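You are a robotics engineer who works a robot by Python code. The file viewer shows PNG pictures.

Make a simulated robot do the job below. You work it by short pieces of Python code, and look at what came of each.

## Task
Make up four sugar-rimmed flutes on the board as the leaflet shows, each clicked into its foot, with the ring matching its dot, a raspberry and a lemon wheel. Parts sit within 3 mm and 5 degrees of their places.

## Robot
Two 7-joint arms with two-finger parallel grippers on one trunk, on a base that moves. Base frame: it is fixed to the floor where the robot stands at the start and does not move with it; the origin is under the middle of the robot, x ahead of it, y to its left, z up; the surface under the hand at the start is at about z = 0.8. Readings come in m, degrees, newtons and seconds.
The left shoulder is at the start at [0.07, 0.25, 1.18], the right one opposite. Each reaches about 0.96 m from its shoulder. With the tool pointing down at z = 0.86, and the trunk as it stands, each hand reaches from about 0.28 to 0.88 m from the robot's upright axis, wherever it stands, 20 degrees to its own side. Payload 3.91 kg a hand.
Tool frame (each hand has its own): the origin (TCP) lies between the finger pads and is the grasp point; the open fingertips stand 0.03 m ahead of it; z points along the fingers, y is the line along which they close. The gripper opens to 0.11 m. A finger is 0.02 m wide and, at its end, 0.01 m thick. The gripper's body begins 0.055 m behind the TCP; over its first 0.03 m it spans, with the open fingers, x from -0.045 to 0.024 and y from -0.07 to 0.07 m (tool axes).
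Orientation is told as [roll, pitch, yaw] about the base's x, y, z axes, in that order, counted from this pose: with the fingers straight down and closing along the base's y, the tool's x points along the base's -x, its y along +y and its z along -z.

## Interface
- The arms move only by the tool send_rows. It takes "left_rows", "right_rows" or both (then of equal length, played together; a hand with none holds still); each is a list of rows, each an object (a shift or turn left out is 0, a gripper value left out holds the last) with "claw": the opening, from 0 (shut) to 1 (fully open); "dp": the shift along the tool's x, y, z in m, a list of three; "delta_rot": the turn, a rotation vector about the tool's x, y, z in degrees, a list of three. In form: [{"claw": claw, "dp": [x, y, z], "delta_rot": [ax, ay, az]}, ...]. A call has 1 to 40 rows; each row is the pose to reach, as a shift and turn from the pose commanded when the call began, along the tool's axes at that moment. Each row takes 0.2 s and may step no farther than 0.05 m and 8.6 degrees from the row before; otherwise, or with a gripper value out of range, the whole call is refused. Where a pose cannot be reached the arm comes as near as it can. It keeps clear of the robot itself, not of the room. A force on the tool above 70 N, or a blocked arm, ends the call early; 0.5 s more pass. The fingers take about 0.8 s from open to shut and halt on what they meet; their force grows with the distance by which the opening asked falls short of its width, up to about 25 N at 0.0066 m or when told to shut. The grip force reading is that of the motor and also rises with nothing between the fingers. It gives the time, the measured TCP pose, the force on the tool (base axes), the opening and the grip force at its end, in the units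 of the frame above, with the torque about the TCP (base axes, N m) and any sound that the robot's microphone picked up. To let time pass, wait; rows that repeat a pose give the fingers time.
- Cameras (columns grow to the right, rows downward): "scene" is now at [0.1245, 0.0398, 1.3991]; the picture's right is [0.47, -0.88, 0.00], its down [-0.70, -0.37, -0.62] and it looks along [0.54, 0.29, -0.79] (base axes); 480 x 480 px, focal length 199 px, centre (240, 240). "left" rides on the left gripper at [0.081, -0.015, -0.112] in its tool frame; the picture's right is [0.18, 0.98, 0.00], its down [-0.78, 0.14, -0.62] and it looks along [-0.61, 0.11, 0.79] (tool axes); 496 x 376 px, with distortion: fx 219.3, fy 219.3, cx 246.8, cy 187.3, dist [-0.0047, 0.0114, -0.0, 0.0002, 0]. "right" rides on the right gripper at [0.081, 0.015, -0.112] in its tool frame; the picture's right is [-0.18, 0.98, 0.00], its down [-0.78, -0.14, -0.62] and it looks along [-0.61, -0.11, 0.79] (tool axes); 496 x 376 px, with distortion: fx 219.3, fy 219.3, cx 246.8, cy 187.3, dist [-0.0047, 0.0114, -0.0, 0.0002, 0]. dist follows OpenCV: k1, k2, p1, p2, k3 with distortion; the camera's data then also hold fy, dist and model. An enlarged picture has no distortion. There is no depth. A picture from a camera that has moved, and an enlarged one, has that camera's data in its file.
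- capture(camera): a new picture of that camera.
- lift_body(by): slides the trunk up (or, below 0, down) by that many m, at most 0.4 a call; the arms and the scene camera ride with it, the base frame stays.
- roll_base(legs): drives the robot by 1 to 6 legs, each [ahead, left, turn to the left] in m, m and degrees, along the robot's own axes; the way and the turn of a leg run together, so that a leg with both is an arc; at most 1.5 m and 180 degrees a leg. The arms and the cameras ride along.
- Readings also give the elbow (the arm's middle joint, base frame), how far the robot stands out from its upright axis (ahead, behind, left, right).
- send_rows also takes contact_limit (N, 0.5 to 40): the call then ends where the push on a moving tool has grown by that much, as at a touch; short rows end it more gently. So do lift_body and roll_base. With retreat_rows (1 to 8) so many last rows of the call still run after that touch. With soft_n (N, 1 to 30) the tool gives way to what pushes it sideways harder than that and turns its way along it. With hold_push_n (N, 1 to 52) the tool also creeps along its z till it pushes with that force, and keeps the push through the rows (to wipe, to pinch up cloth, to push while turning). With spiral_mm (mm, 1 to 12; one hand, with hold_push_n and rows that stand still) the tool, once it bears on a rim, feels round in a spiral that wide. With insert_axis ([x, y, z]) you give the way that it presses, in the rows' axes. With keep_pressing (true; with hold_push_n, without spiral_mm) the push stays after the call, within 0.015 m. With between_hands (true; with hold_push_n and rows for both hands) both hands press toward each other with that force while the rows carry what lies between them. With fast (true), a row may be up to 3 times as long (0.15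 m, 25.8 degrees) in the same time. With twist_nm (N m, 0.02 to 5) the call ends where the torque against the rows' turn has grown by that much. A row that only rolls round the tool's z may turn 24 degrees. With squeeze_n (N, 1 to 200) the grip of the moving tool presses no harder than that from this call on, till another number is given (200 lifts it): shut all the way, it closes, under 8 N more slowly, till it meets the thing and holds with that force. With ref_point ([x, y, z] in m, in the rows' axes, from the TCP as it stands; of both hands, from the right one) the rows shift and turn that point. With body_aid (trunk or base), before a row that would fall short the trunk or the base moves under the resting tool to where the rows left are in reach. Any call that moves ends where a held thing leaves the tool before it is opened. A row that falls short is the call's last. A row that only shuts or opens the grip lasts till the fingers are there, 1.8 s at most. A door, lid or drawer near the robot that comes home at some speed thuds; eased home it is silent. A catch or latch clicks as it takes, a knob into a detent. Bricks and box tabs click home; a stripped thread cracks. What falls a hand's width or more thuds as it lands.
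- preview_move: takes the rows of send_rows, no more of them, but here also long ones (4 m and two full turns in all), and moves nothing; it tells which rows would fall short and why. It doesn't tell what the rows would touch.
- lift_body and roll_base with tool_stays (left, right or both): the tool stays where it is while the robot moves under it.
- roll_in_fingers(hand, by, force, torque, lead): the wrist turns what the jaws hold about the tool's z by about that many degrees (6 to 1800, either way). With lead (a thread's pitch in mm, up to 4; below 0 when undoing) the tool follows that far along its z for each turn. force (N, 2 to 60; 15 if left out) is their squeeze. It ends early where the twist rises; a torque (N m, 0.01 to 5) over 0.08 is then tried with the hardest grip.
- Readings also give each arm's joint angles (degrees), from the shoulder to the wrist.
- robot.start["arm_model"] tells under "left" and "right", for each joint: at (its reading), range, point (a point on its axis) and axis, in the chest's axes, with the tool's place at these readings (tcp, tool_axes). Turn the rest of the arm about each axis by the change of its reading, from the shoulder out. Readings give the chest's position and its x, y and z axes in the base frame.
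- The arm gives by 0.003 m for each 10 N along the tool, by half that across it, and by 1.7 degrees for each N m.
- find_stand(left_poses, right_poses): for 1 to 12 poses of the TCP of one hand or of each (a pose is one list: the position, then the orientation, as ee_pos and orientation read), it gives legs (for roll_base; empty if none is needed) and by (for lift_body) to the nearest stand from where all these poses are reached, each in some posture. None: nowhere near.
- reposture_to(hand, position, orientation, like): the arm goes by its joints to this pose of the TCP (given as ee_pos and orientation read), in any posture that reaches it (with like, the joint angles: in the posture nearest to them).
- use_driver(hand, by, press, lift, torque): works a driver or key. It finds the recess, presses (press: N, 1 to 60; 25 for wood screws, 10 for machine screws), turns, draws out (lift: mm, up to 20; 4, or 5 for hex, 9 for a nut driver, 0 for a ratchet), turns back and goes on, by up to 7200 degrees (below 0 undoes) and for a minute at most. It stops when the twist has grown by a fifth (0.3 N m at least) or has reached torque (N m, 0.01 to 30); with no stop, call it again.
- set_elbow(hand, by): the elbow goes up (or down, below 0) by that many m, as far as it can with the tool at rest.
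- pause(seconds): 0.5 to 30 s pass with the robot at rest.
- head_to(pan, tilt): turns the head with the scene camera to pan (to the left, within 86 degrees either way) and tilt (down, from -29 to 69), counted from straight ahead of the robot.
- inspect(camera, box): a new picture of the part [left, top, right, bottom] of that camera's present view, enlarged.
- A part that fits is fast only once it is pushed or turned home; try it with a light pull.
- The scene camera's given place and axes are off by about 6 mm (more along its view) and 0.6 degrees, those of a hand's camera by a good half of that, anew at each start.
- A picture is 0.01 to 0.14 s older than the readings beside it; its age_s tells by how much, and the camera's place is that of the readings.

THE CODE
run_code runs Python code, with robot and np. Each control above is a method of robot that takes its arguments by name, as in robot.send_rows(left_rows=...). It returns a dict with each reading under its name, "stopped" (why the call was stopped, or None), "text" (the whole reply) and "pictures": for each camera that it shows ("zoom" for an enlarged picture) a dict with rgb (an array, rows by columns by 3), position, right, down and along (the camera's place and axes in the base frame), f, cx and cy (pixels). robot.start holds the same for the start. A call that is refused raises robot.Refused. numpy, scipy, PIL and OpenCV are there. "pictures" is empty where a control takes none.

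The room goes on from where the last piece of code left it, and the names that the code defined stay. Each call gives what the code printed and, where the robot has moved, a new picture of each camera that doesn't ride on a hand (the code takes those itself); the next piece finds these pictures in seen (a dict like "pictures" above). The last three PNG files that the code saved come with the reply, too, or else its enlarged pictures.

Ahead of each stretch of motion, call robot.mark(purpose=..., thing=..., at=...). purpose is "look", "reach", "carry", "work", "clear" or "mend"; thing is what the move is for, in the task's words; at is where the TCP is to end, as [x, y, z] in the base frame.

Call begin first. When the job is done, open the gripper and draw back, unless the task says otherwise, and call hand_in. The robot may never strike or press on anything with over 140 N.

Request:
begin()

```text
The code runs in /workdir/runs/start0.
time_s: 0.0
left_ee_pos: [0.4305, 0.5033, 1.1395]
left_orientation: [0.0, 0.1, 0.0]
left_wrist_force: [-1.2, 0.0, 0.7]
left_ft_torque: [0.02, 0.03, -0.01]
left_opening: 0.1102
left_grip_force: 0.1
left_joint angles: [64.6, 84.1, -38.4, 112.7, 98.2, -115.1, 29.2]
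left_elbow: [0.1266, 0.6482, 1.1716]
right_ee_pos: [0.5756, 0.0462, 1.0795]
right_orientation: [-0.1, 0.1, 0.0]
right_wrist_force: [-0.5, 0.2, 0.3]
right_ft_torque: [0.0, -0.01, -0.01]
right_opening: 0.1101
right_grip_force: 0.0
right_joint angles: [87.2, 9.3, -72.6, 86.5, -94.1, 106.6, -103.8]
right_elbow: [0.4683, -0.3004, 1.1632]
trunk travel left (down, up): [-0.615, 0.325]
robot x, y, heading: [-0.002, -0.0018, -0.1]
stands out: [0.623, 0.29, 0.722, 0.367]
chest position: [0.0047, 0.0028, 1.1791]
chest axes: [[1.0, 0.0, -0.0035], [0.0, 1.0, -0.0019], [0.0035, 0.0019, 1.0]]
head pan, tilt: [28.0, 51.8]
at 0 s; pictures: scene
```

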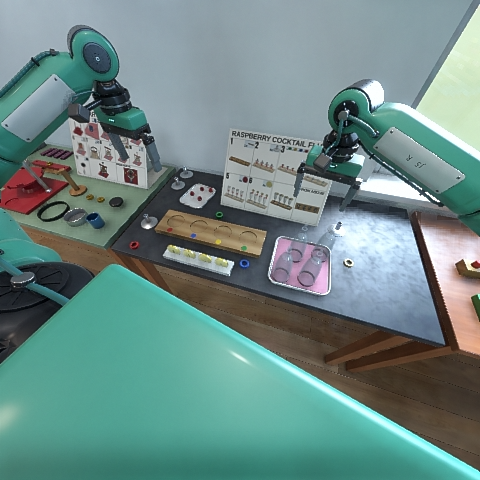

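```python
from PIL import Image
import json
def sv(p,name,scale=1):
    im=Image.fromarray(np.asarray(p['rgb']).astype('uint8'))
    if scale!=1: im=im.resize((int(im.width*scale),int(im.height*scale)),Image.LANCZOS)
    im.save(name); return im
print(robot.start.keys())
print(robot.start['arm_model'])
r=robot.inspect(camera='scene',box=[215,120,335,240]); print(r['text']); z1=r['pictures']['zoom']; sv(z1,'a1.png',2); print(z1['rgb'].shape)
r=robot.inspect(camera='scene',box=[120,150,280,310]); z2=r['pictures']['zoom']; sv(z2,'a2.png',2)
r=robot.inspect(camera='scene',box=[250,195,370,315]); z3=r['pictures']['zoom']; sv(z3,'a3.png',2)
print({k:v for k,v in z3.items() if k!='rgb'})
```

```text
dict_keys(['stopped', 'text', 'time_s', 'left_ee_pos', 'left_orientation', 'left_wrist_force', 'left_ft_torque', 'left_opening', 'left_grip_force', 'left_joint angles', 'left_elbow', 'right_ee_pos', 'right_orientation', 'right_wrist_force', 'right_ft_torque', 'right_opening', 'right_grip_force', 'right_joint angles', 'right_elbow', 'trunk travel left (down, up)', 'robot x, y, heading', 'stands out', 'chest position', 'chest axes', 'head pan, tilt', 'pictures', 'arm_model'])
{'left': {'at': [64.61, 84.13, -38.39, 112.69, 98.15, -115.11, 29.19], 'range': [[-66.0, 170.0], [-23.0, 147.0], [-147.0, 147.0], [2.0, 144.0], [-164.0, 164.0], [-115.0, 115.0], [-172.0, 172.0]], 'point': [[0.0659, 0.1721, 0.0009], [0.0659, 0.2477, 0.001], [0.077, 0.3671, -0.0039], [0.1208, 0.6444, -0.0067], [0.2226, 0.6097, 0.0466], [0.4209, 0.4982, 0.1543], [0.4212, 0.4984, 0.0993]], 'axis': [[0.0, -1.0, -0.0019], [0.4256, -0.0018, 0.9049], [-0.0926, -0.9948, 0.0416], [0.4412, -0.0785, -0.894], [-0.7878, 0.4432, -0.4277], [-0.488, -0.8728, -0.0056], [-0.0059, -0.0031, 1.0]], 'slides': [False, False, False, False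, False, False, False], 'tcp': [0.422, 0.4988, -0.0357], 'tool_axes': [[-1.0, 0.0003, -0.0059], [0.0002, 1.0, 0.0031], [0.0059, 0.0031, -1.0]]}, 'right': {'at': [87.17, 9.26, -72.63, 86.45, -94.12, 106.6, -103.84], 'range': [[-66.0, 170.0], [-23.0, 147.0], [-147.0, 147.0], [2.0, 144.0], [-164.0, 164.0], [-115.0, 115.0], [-172.0, 172.0]], 'point': [[0.0659, -0.1767, 0.0002], [0.0659, -0.2523, 0.0001], [0.1842, -0.2716, -0.0054], [0.4636, -0.2978, -0.0123], [0.51, -0.1921, 0.0207], [0.5674, 0.0418, 0.0936], [0.5677, 0.042, 0.0386]], 'axis': [[0.0, -1.0, -0.0019], [-0.0459, 0.0019, -0.9989], [0.9859, -0.1608, -0.0457], [-0.0041, -0.2965, 0.955], [0.2278, 0.9296, 0.2896], [-0.9709, 0.2395, -0.0051], [0.0059, 0.0028, -1.0]], 'slides': [False, False, False, False, False, False, False], 'tcp': [0.5685, 0.0424, -0.0964], 'tool_axes': [[-1.0, 0.0003, -0.0059], [0.0002, 1.0, 0.0028], [0.0059, 0.0028, -1.0]]}}
4.00 times; it has an f, cx and cy of its own
(480, 480, 3)
{'position': array([0.1245, 0.0398, 1.3991]), 'right': array([ 4.696e-01, -8.829e-01,  1.000e-04]), 'down': array([-0.6961, -0.3703, -0.6151]), 'along': array([ 0.5431,  0.2888, -0.7884]), 'f': 794.9, 'cx': -40.0, 'cy': 180.0, 'age_s': 0.035}
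at 0 s; pictures: a1.png, a2.png, a3.png
```

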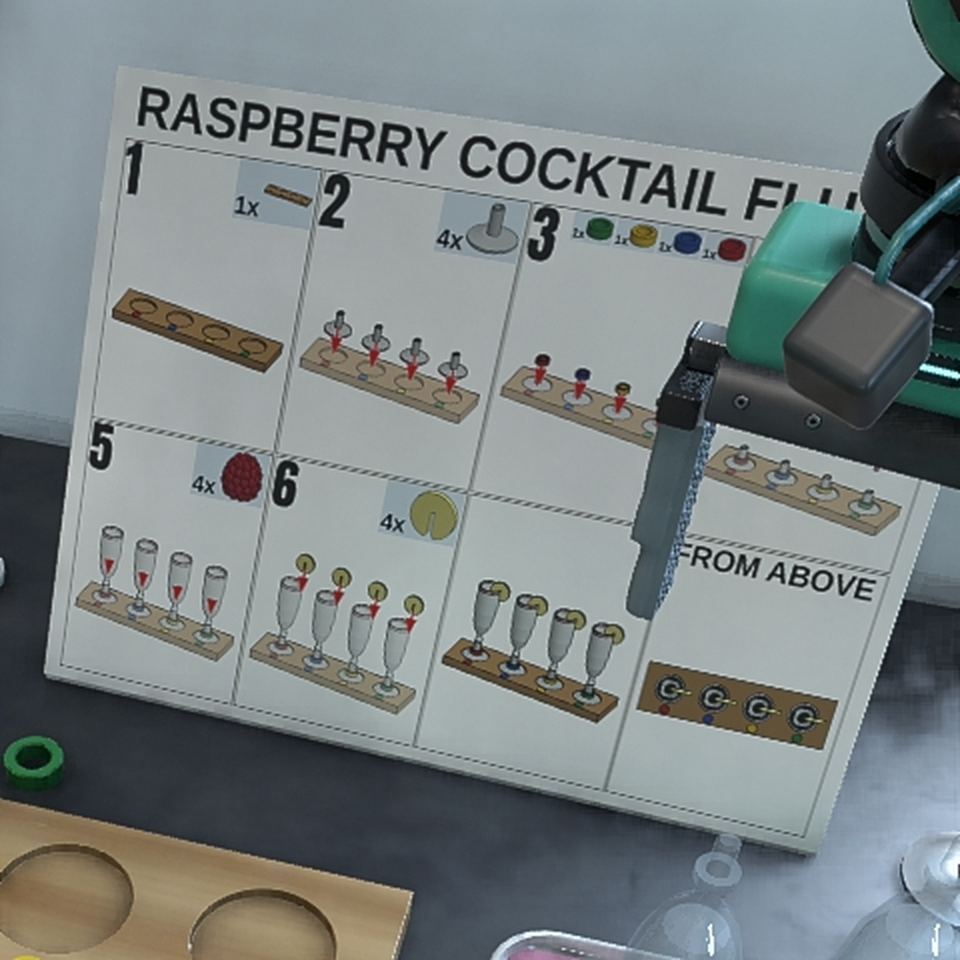

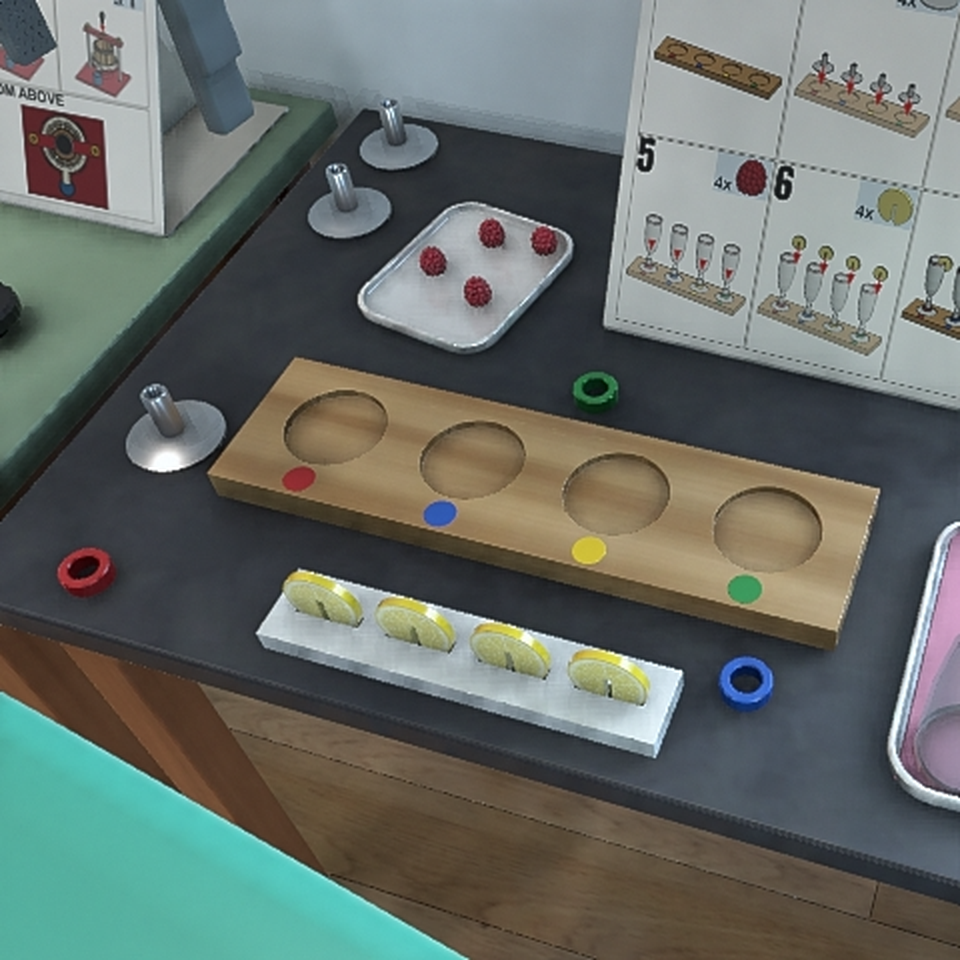

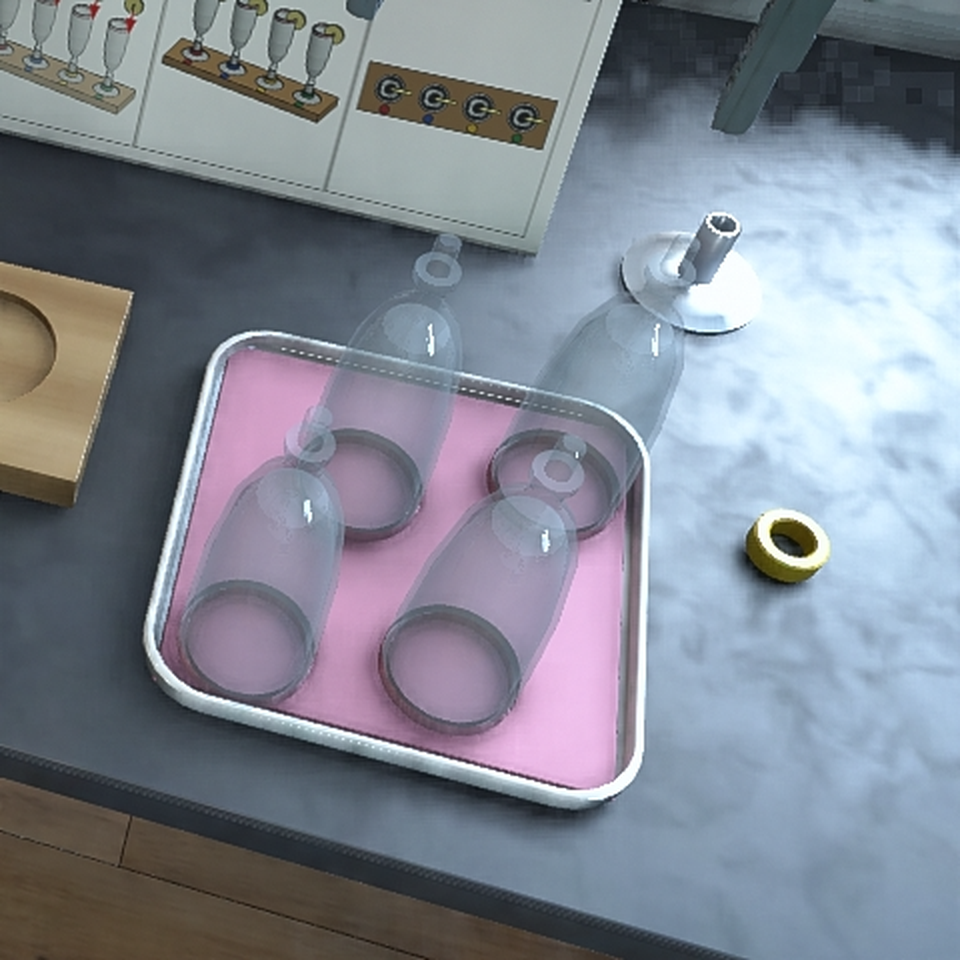

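```python
pl=robot.capture(camera='left')['pictures']['left']; sv(pl,'a1.png',2)
pr=robot.capture(camera='right')['pictures']['right']; sv(pr,'a2.png',2)
for p in (pl,pr): print({k:v for k,v in p.items() if k!='rgb'})
r=robot.inspect(camera='scene',box=[215,160,295,240]); z=r['pictures']['zoom']; sv(z,'a3.png',2)
```

```text
{'position': array([0.3502, 0.4885, 1.2499]), 'right': array([-1.78e-01,  9.84e-01, -5.00e-04]), 'down': array([0.7754, 0.1406, 0.6156]), 'along': array([ 0.6058,  0.1092, -0.788 ]), 'f': 219.3, 'cx': 246.8, 'cy': 187.3, 'fy': 219.3, 'dist': array([-0.0047,  0.0114, -0.    ,  0.0002,  0.    ]), 'model': 'radial', 'age_s': 0.02}
{'position': array([0.4959, 0.063 , 1.1899]), 'right': array([0.1785, 0.9839, 0.002 ]), 'down': array([ 0.7752, -0.1419,  0.6155]), 'along': array([ 0.6059, -0.1084, -0.7882]), 'f': 219.3, 'cx': 246.8, 'cy': 187.3, 'fy': 219.3, 'dist': array([-0.0047,  0.0114, -0.    ,  0.0002,  0.    ]), 'model': 'radial', 'age_s': 0.041}
at 0 s; pictures: a1.png, a2.png, a3.png
```

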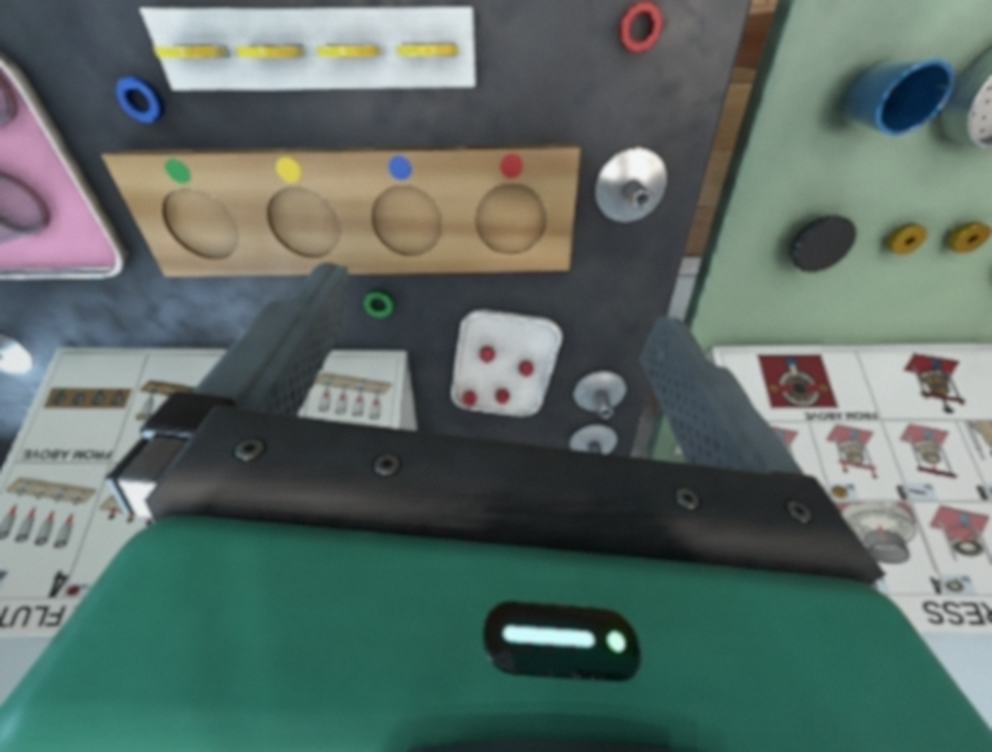

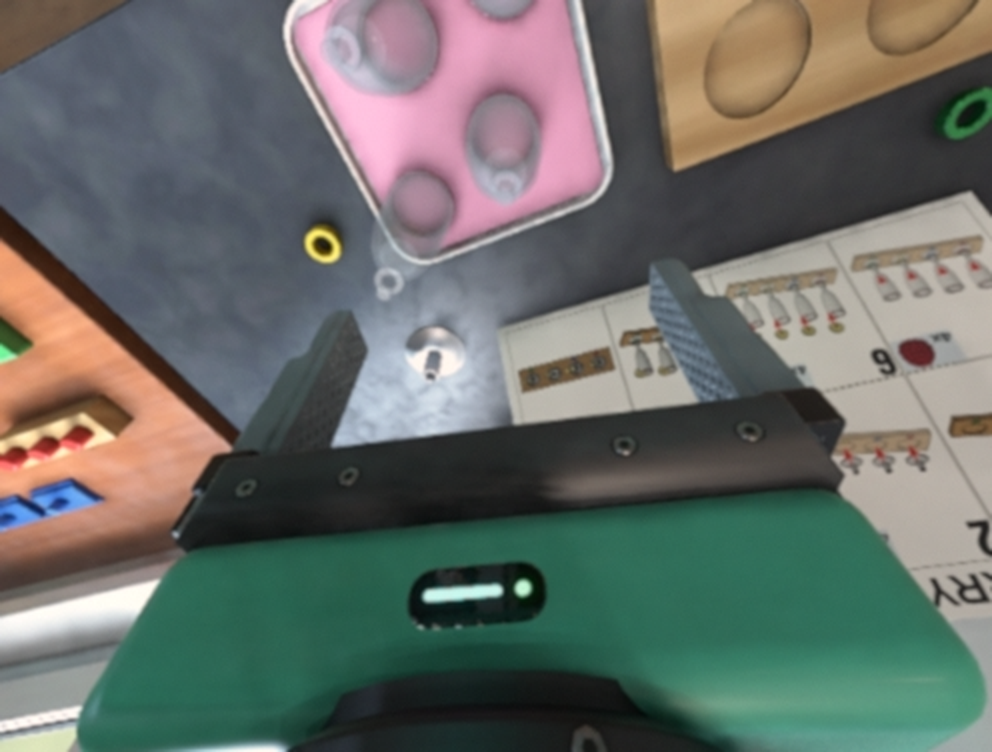

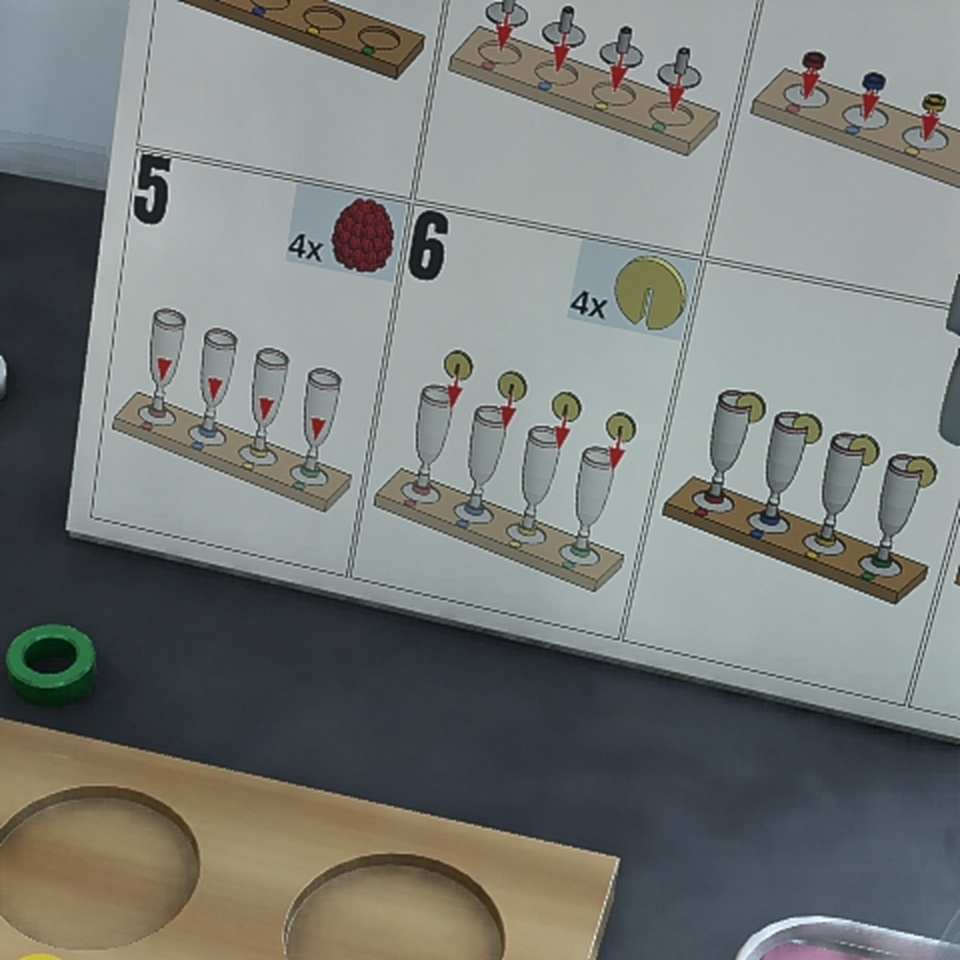

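```python
def zoom(cam,box,name=None,scale=2,rot=False):
    z=robot.inspect(camera=cam,box=[float(b) for b in box])['pictures']['zoom']
    if name:
        im=Image.fromarray(np.asarray(z['rgb']).astype('uint8'))
        im=im.resize((int(im.width*scale),int(im.height*scale)),Image.LANCZOS)
        if rot: im=im.rotate(180)
        im.save(name)
    return z
z=zoom('left',[0,170,110,330],'a1.png',rot=True); print(z['rgb'].shape,{k:v for k,v in z.items() if k!='rgb'})
z=zoom('scene',[270,175,330,235],'a2.png')
z=zoom('right',[240,140,380,220],'a3.png',rot=True)
```

```text
(375, 496, 3) {'position': array([0.3502, 0.4885, 1.2499]), 'right': array([-1.78e-01,  9.84e-01, -5.00e-04]), 'down': array([0.7754, 0.1406, 0.6156]), 'along': array([ 0.6058,  0.1092, -0.788 ]), 'f': 516.0, 'cx': 590.2, 'cy': 40.6, 'age_s': 0.02}
at 0 s; pictures: a1.png, a2.png, a3.png
```

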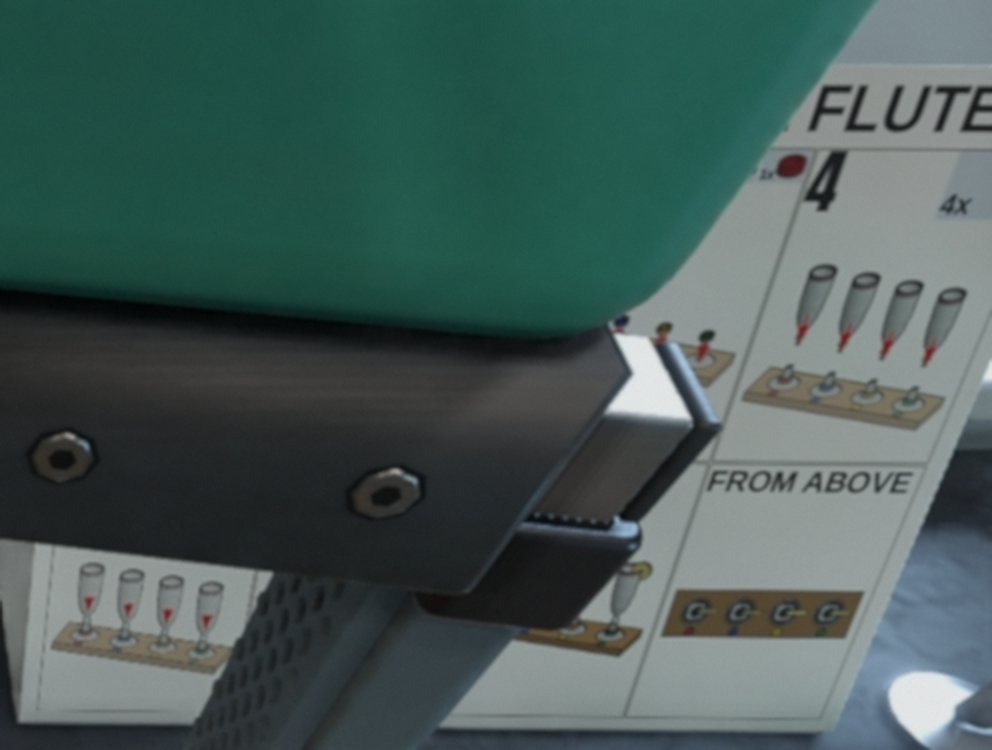

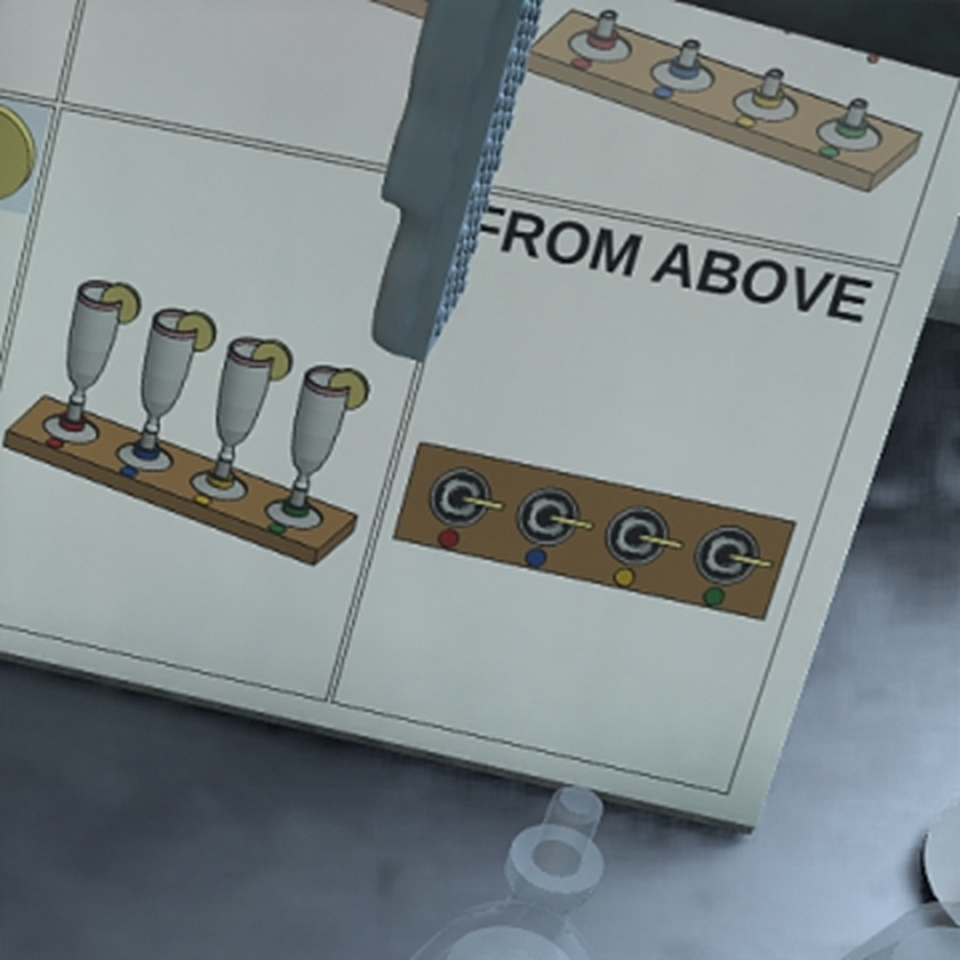

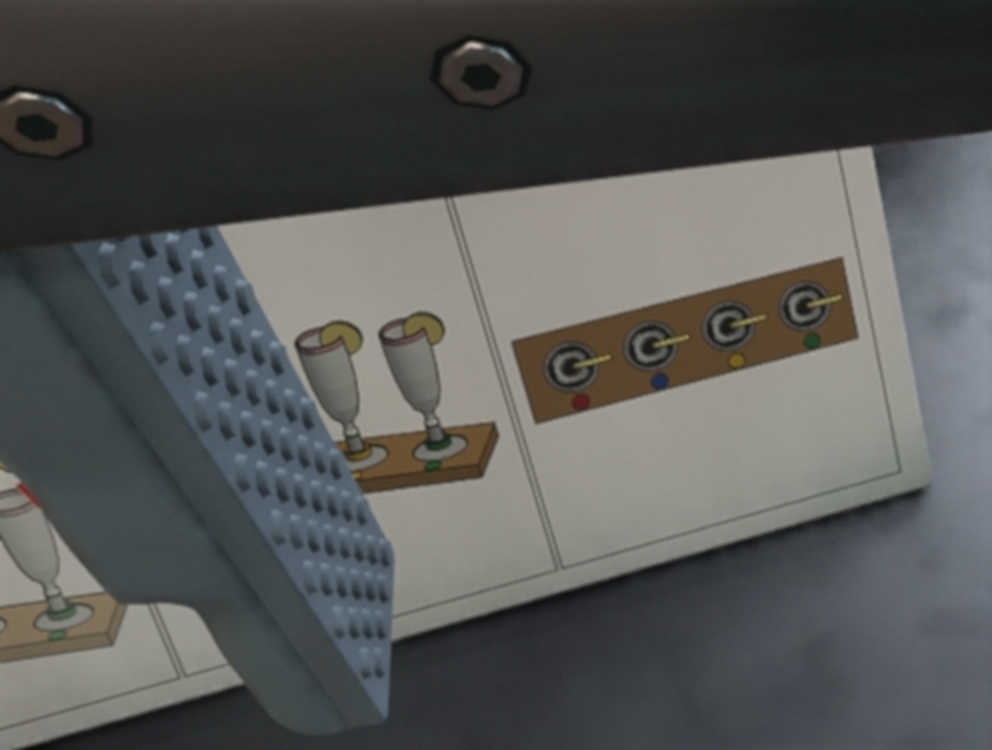

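```python
import cv2
from scipy.spatial.transform import Rotation as Rot
from scipy.optimize import least_squares
np.set_printoptions(precision=4,suppress=True,linewidth=160)
S0={}
S0['sA']=zoom('scene',[125,200,205,280],'a1.png')
S0['sB']=zoom('scene',[195,200,275,280],'a2.png')
S0['sC']=zoom('scene',[160,155,240,235],'a3.png')
S0['sD']=zoom('scene',[262,218,342,298])
S0['sE']=zoom('scene',[290,205,370,285])
S0['lA']=zoom('left',[40,0,200,121])
S0['lB']=zoom('left',[180,0,340,121])
S0['lC']=zoom('left',[170,115,330,236])
S0['lD']=zoom('left',[40,60,200,181])
S0['lE']=zoom('left',[200,55,360,176])
S0['rA']=zoom('right',[120,0,320,152])
S0['rB']=zoom('right',[130,90,270,196])
S0['rC']=zoom('right',[316,0,496,136])
for k,v in S0.items(): print(k,v['rgb'].shape,v['f'],v['cx'],v['cy'])
```

```text
sA (480, 480, 3) 1192.3 690.0 240.0
sB (480, 480, 3) 1192.3 270.0 240.0
sC (480, 480, 3) 1192.3 480.0 510.0
sD (480, 480, 3) 1192.3 -132.0 132.0
sE (480, 480, 3) 1192.3 -300.0 210.0
lA (375, 496, 3) 681.2 639.8 579.9
lB (375, 496, 3) 679.7 207.0 579.8
lC (375, 496, 3) 679.4 238.0 224.1
lD (375, 496, 3) 679.8 639.7 394.6
lE (375, 496, 3) 679.7 145.0 410.1
rA (375, 496, 3) 543.1 314.4 462.5
rB (375, 496, 3) 775.7 413.5 344.4
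rC (375, 496, 3) 605.1 -186.2 514.7
at 0 s; pictures: a1.png, a2.png, a3.png
```

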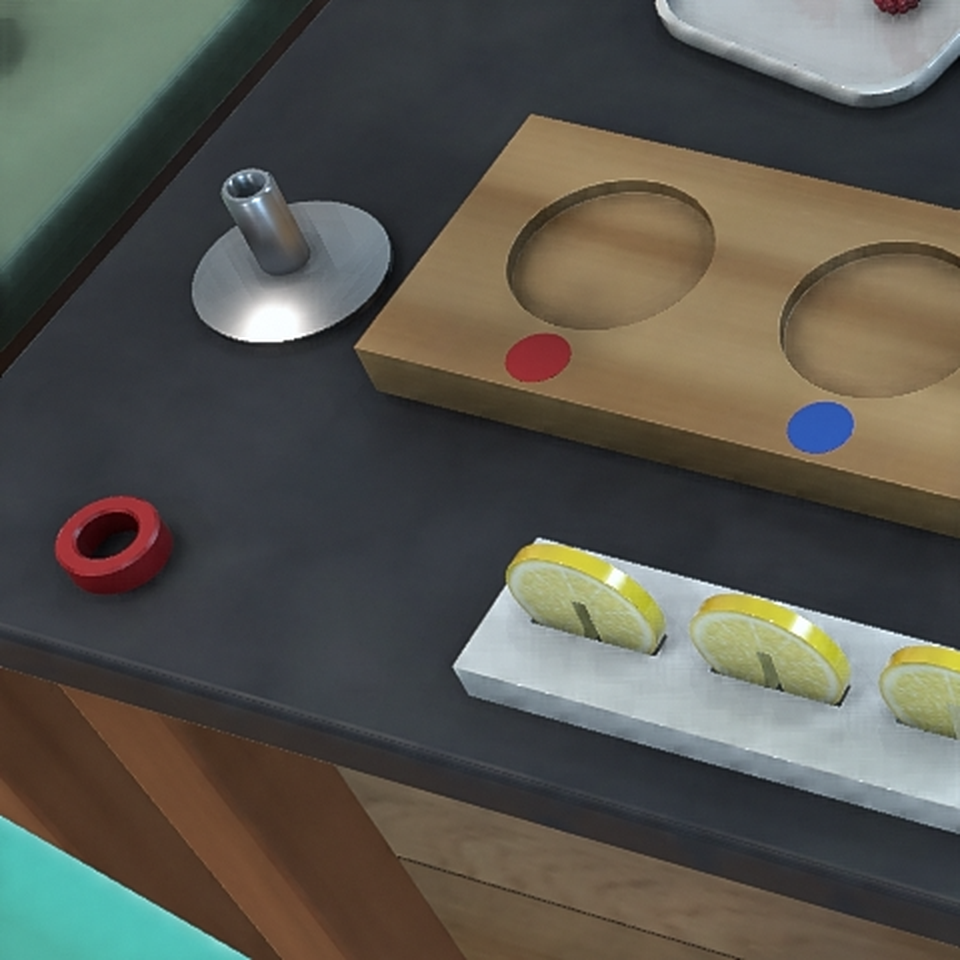

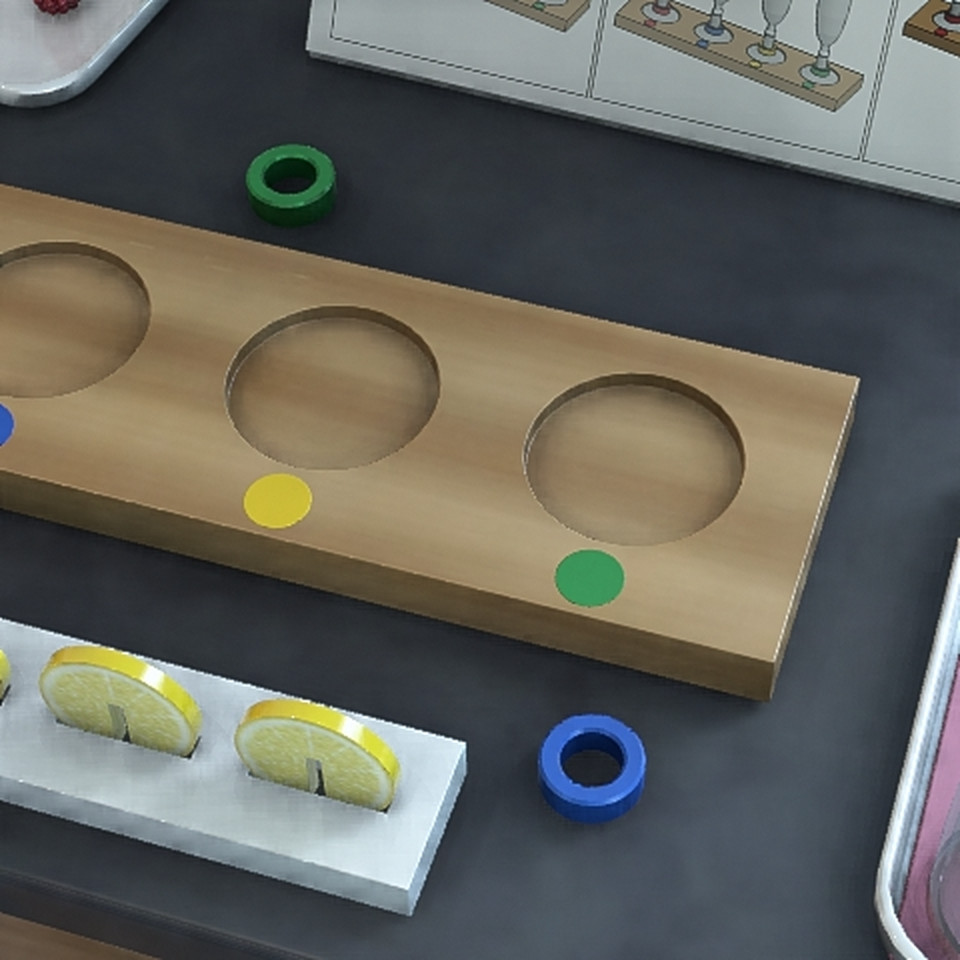

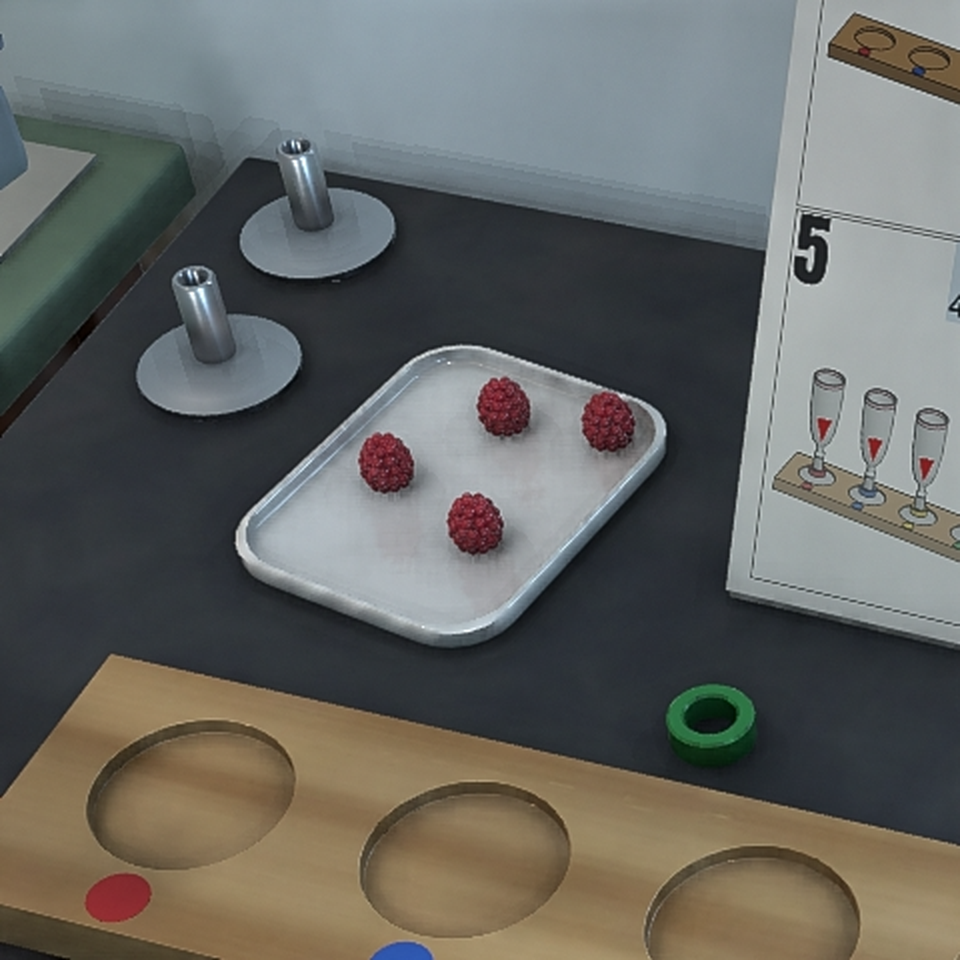

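```python
sv(S0['lA'],'a1.png',2); sv(S0['lB'],'a2.png',2); sv(S0['lC'],'a3.png',2)
```

```text
at 0 s; pictures: a1.png, a2.png, a3.png
```

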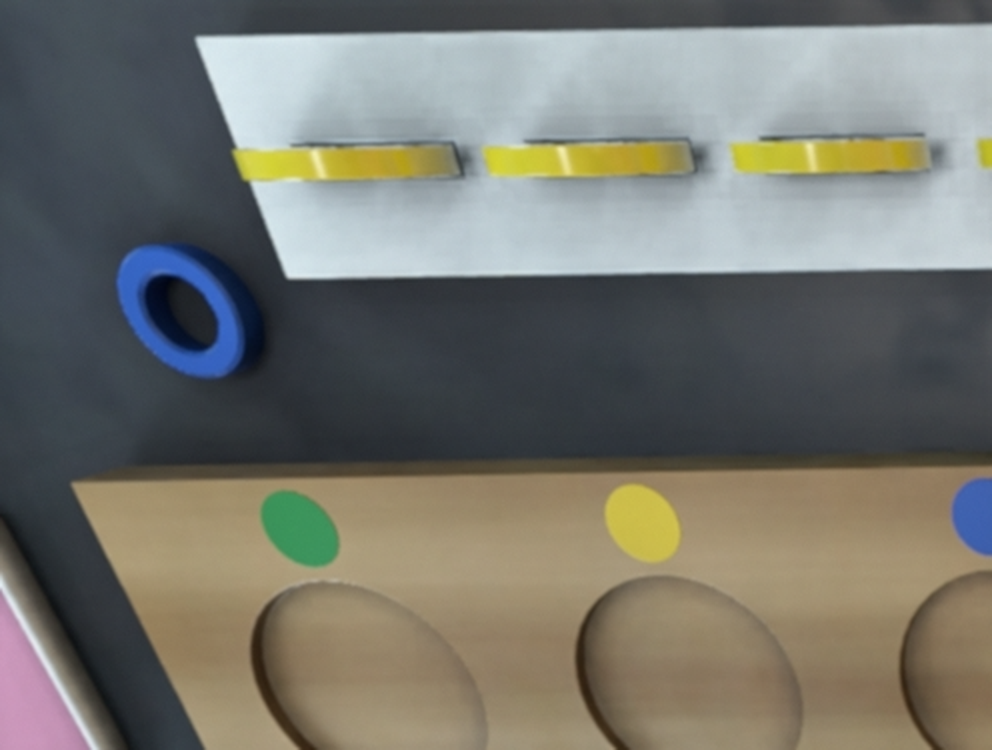

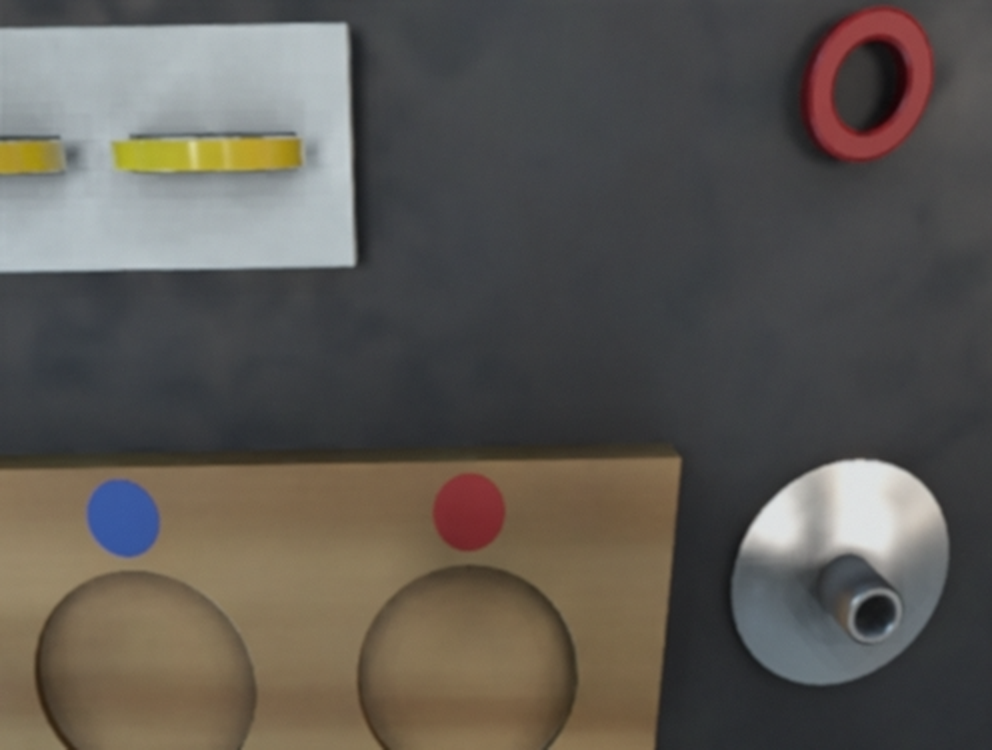

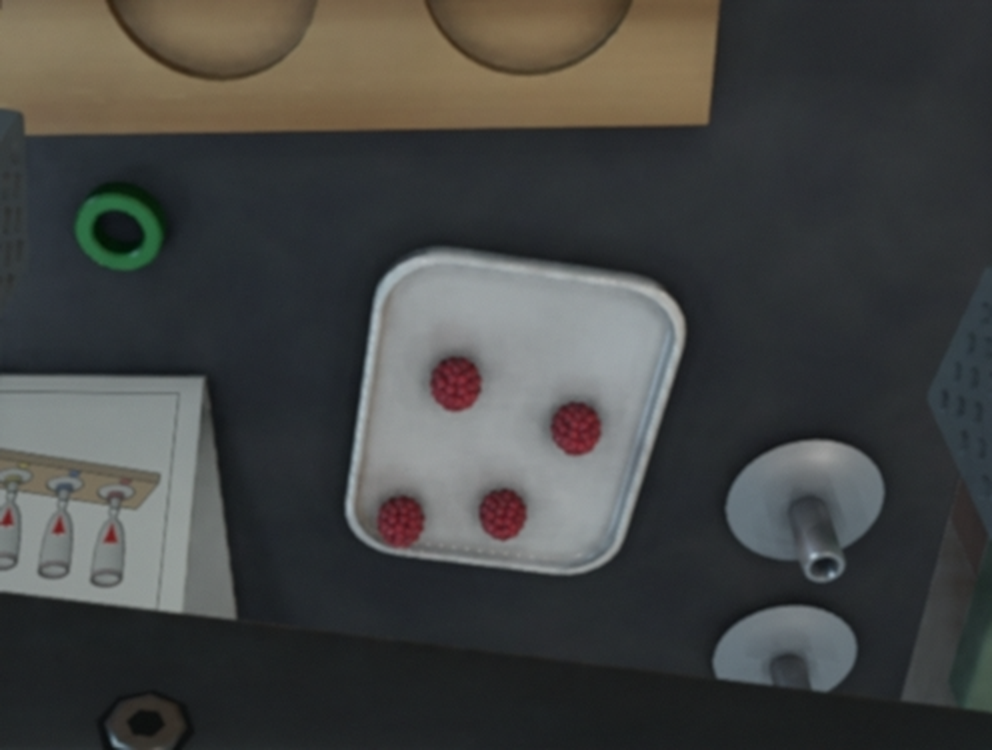

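```python
sv(S0['rA'],'a1.png',2); sv(S0['rB'],'a2.png',2); sv(S0['rC'],'a3.png',2)
```

```text
at 0 s; pictures: a1.png, a2.png, a3.png
```

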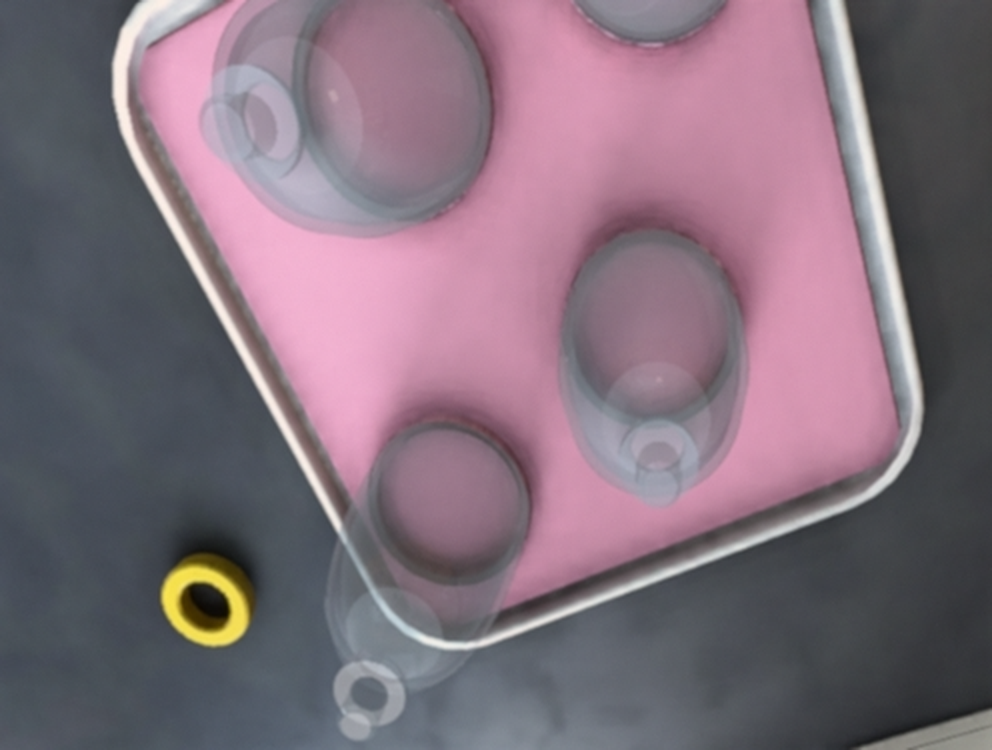

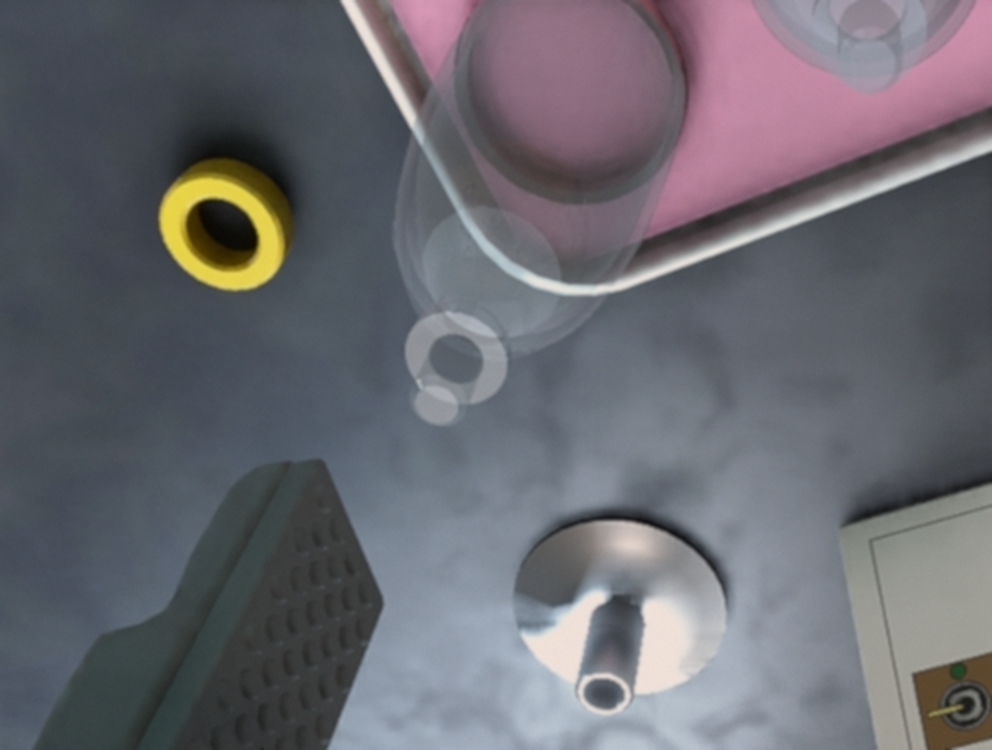

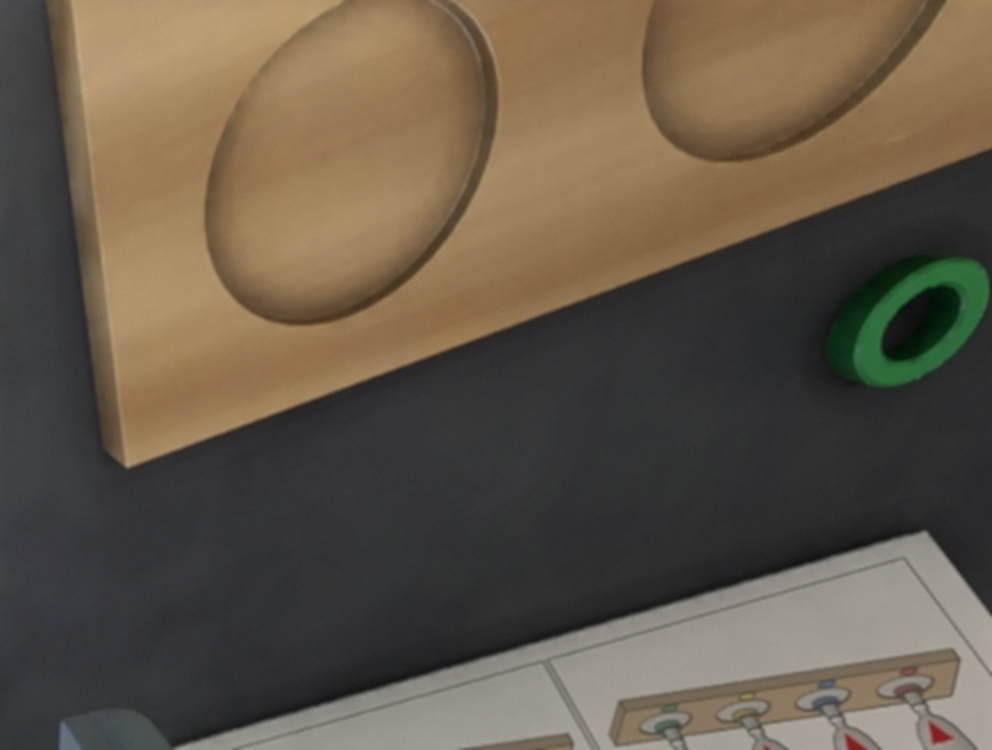

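```python
sv(S0['sD'],'a1.png',2); sv(S0['sE'],'a2.png',2); sv(S0['lD'],'a3.png',2)
```

```text
at 0 s; pictures: a1.png, a2.png, a3.png
```

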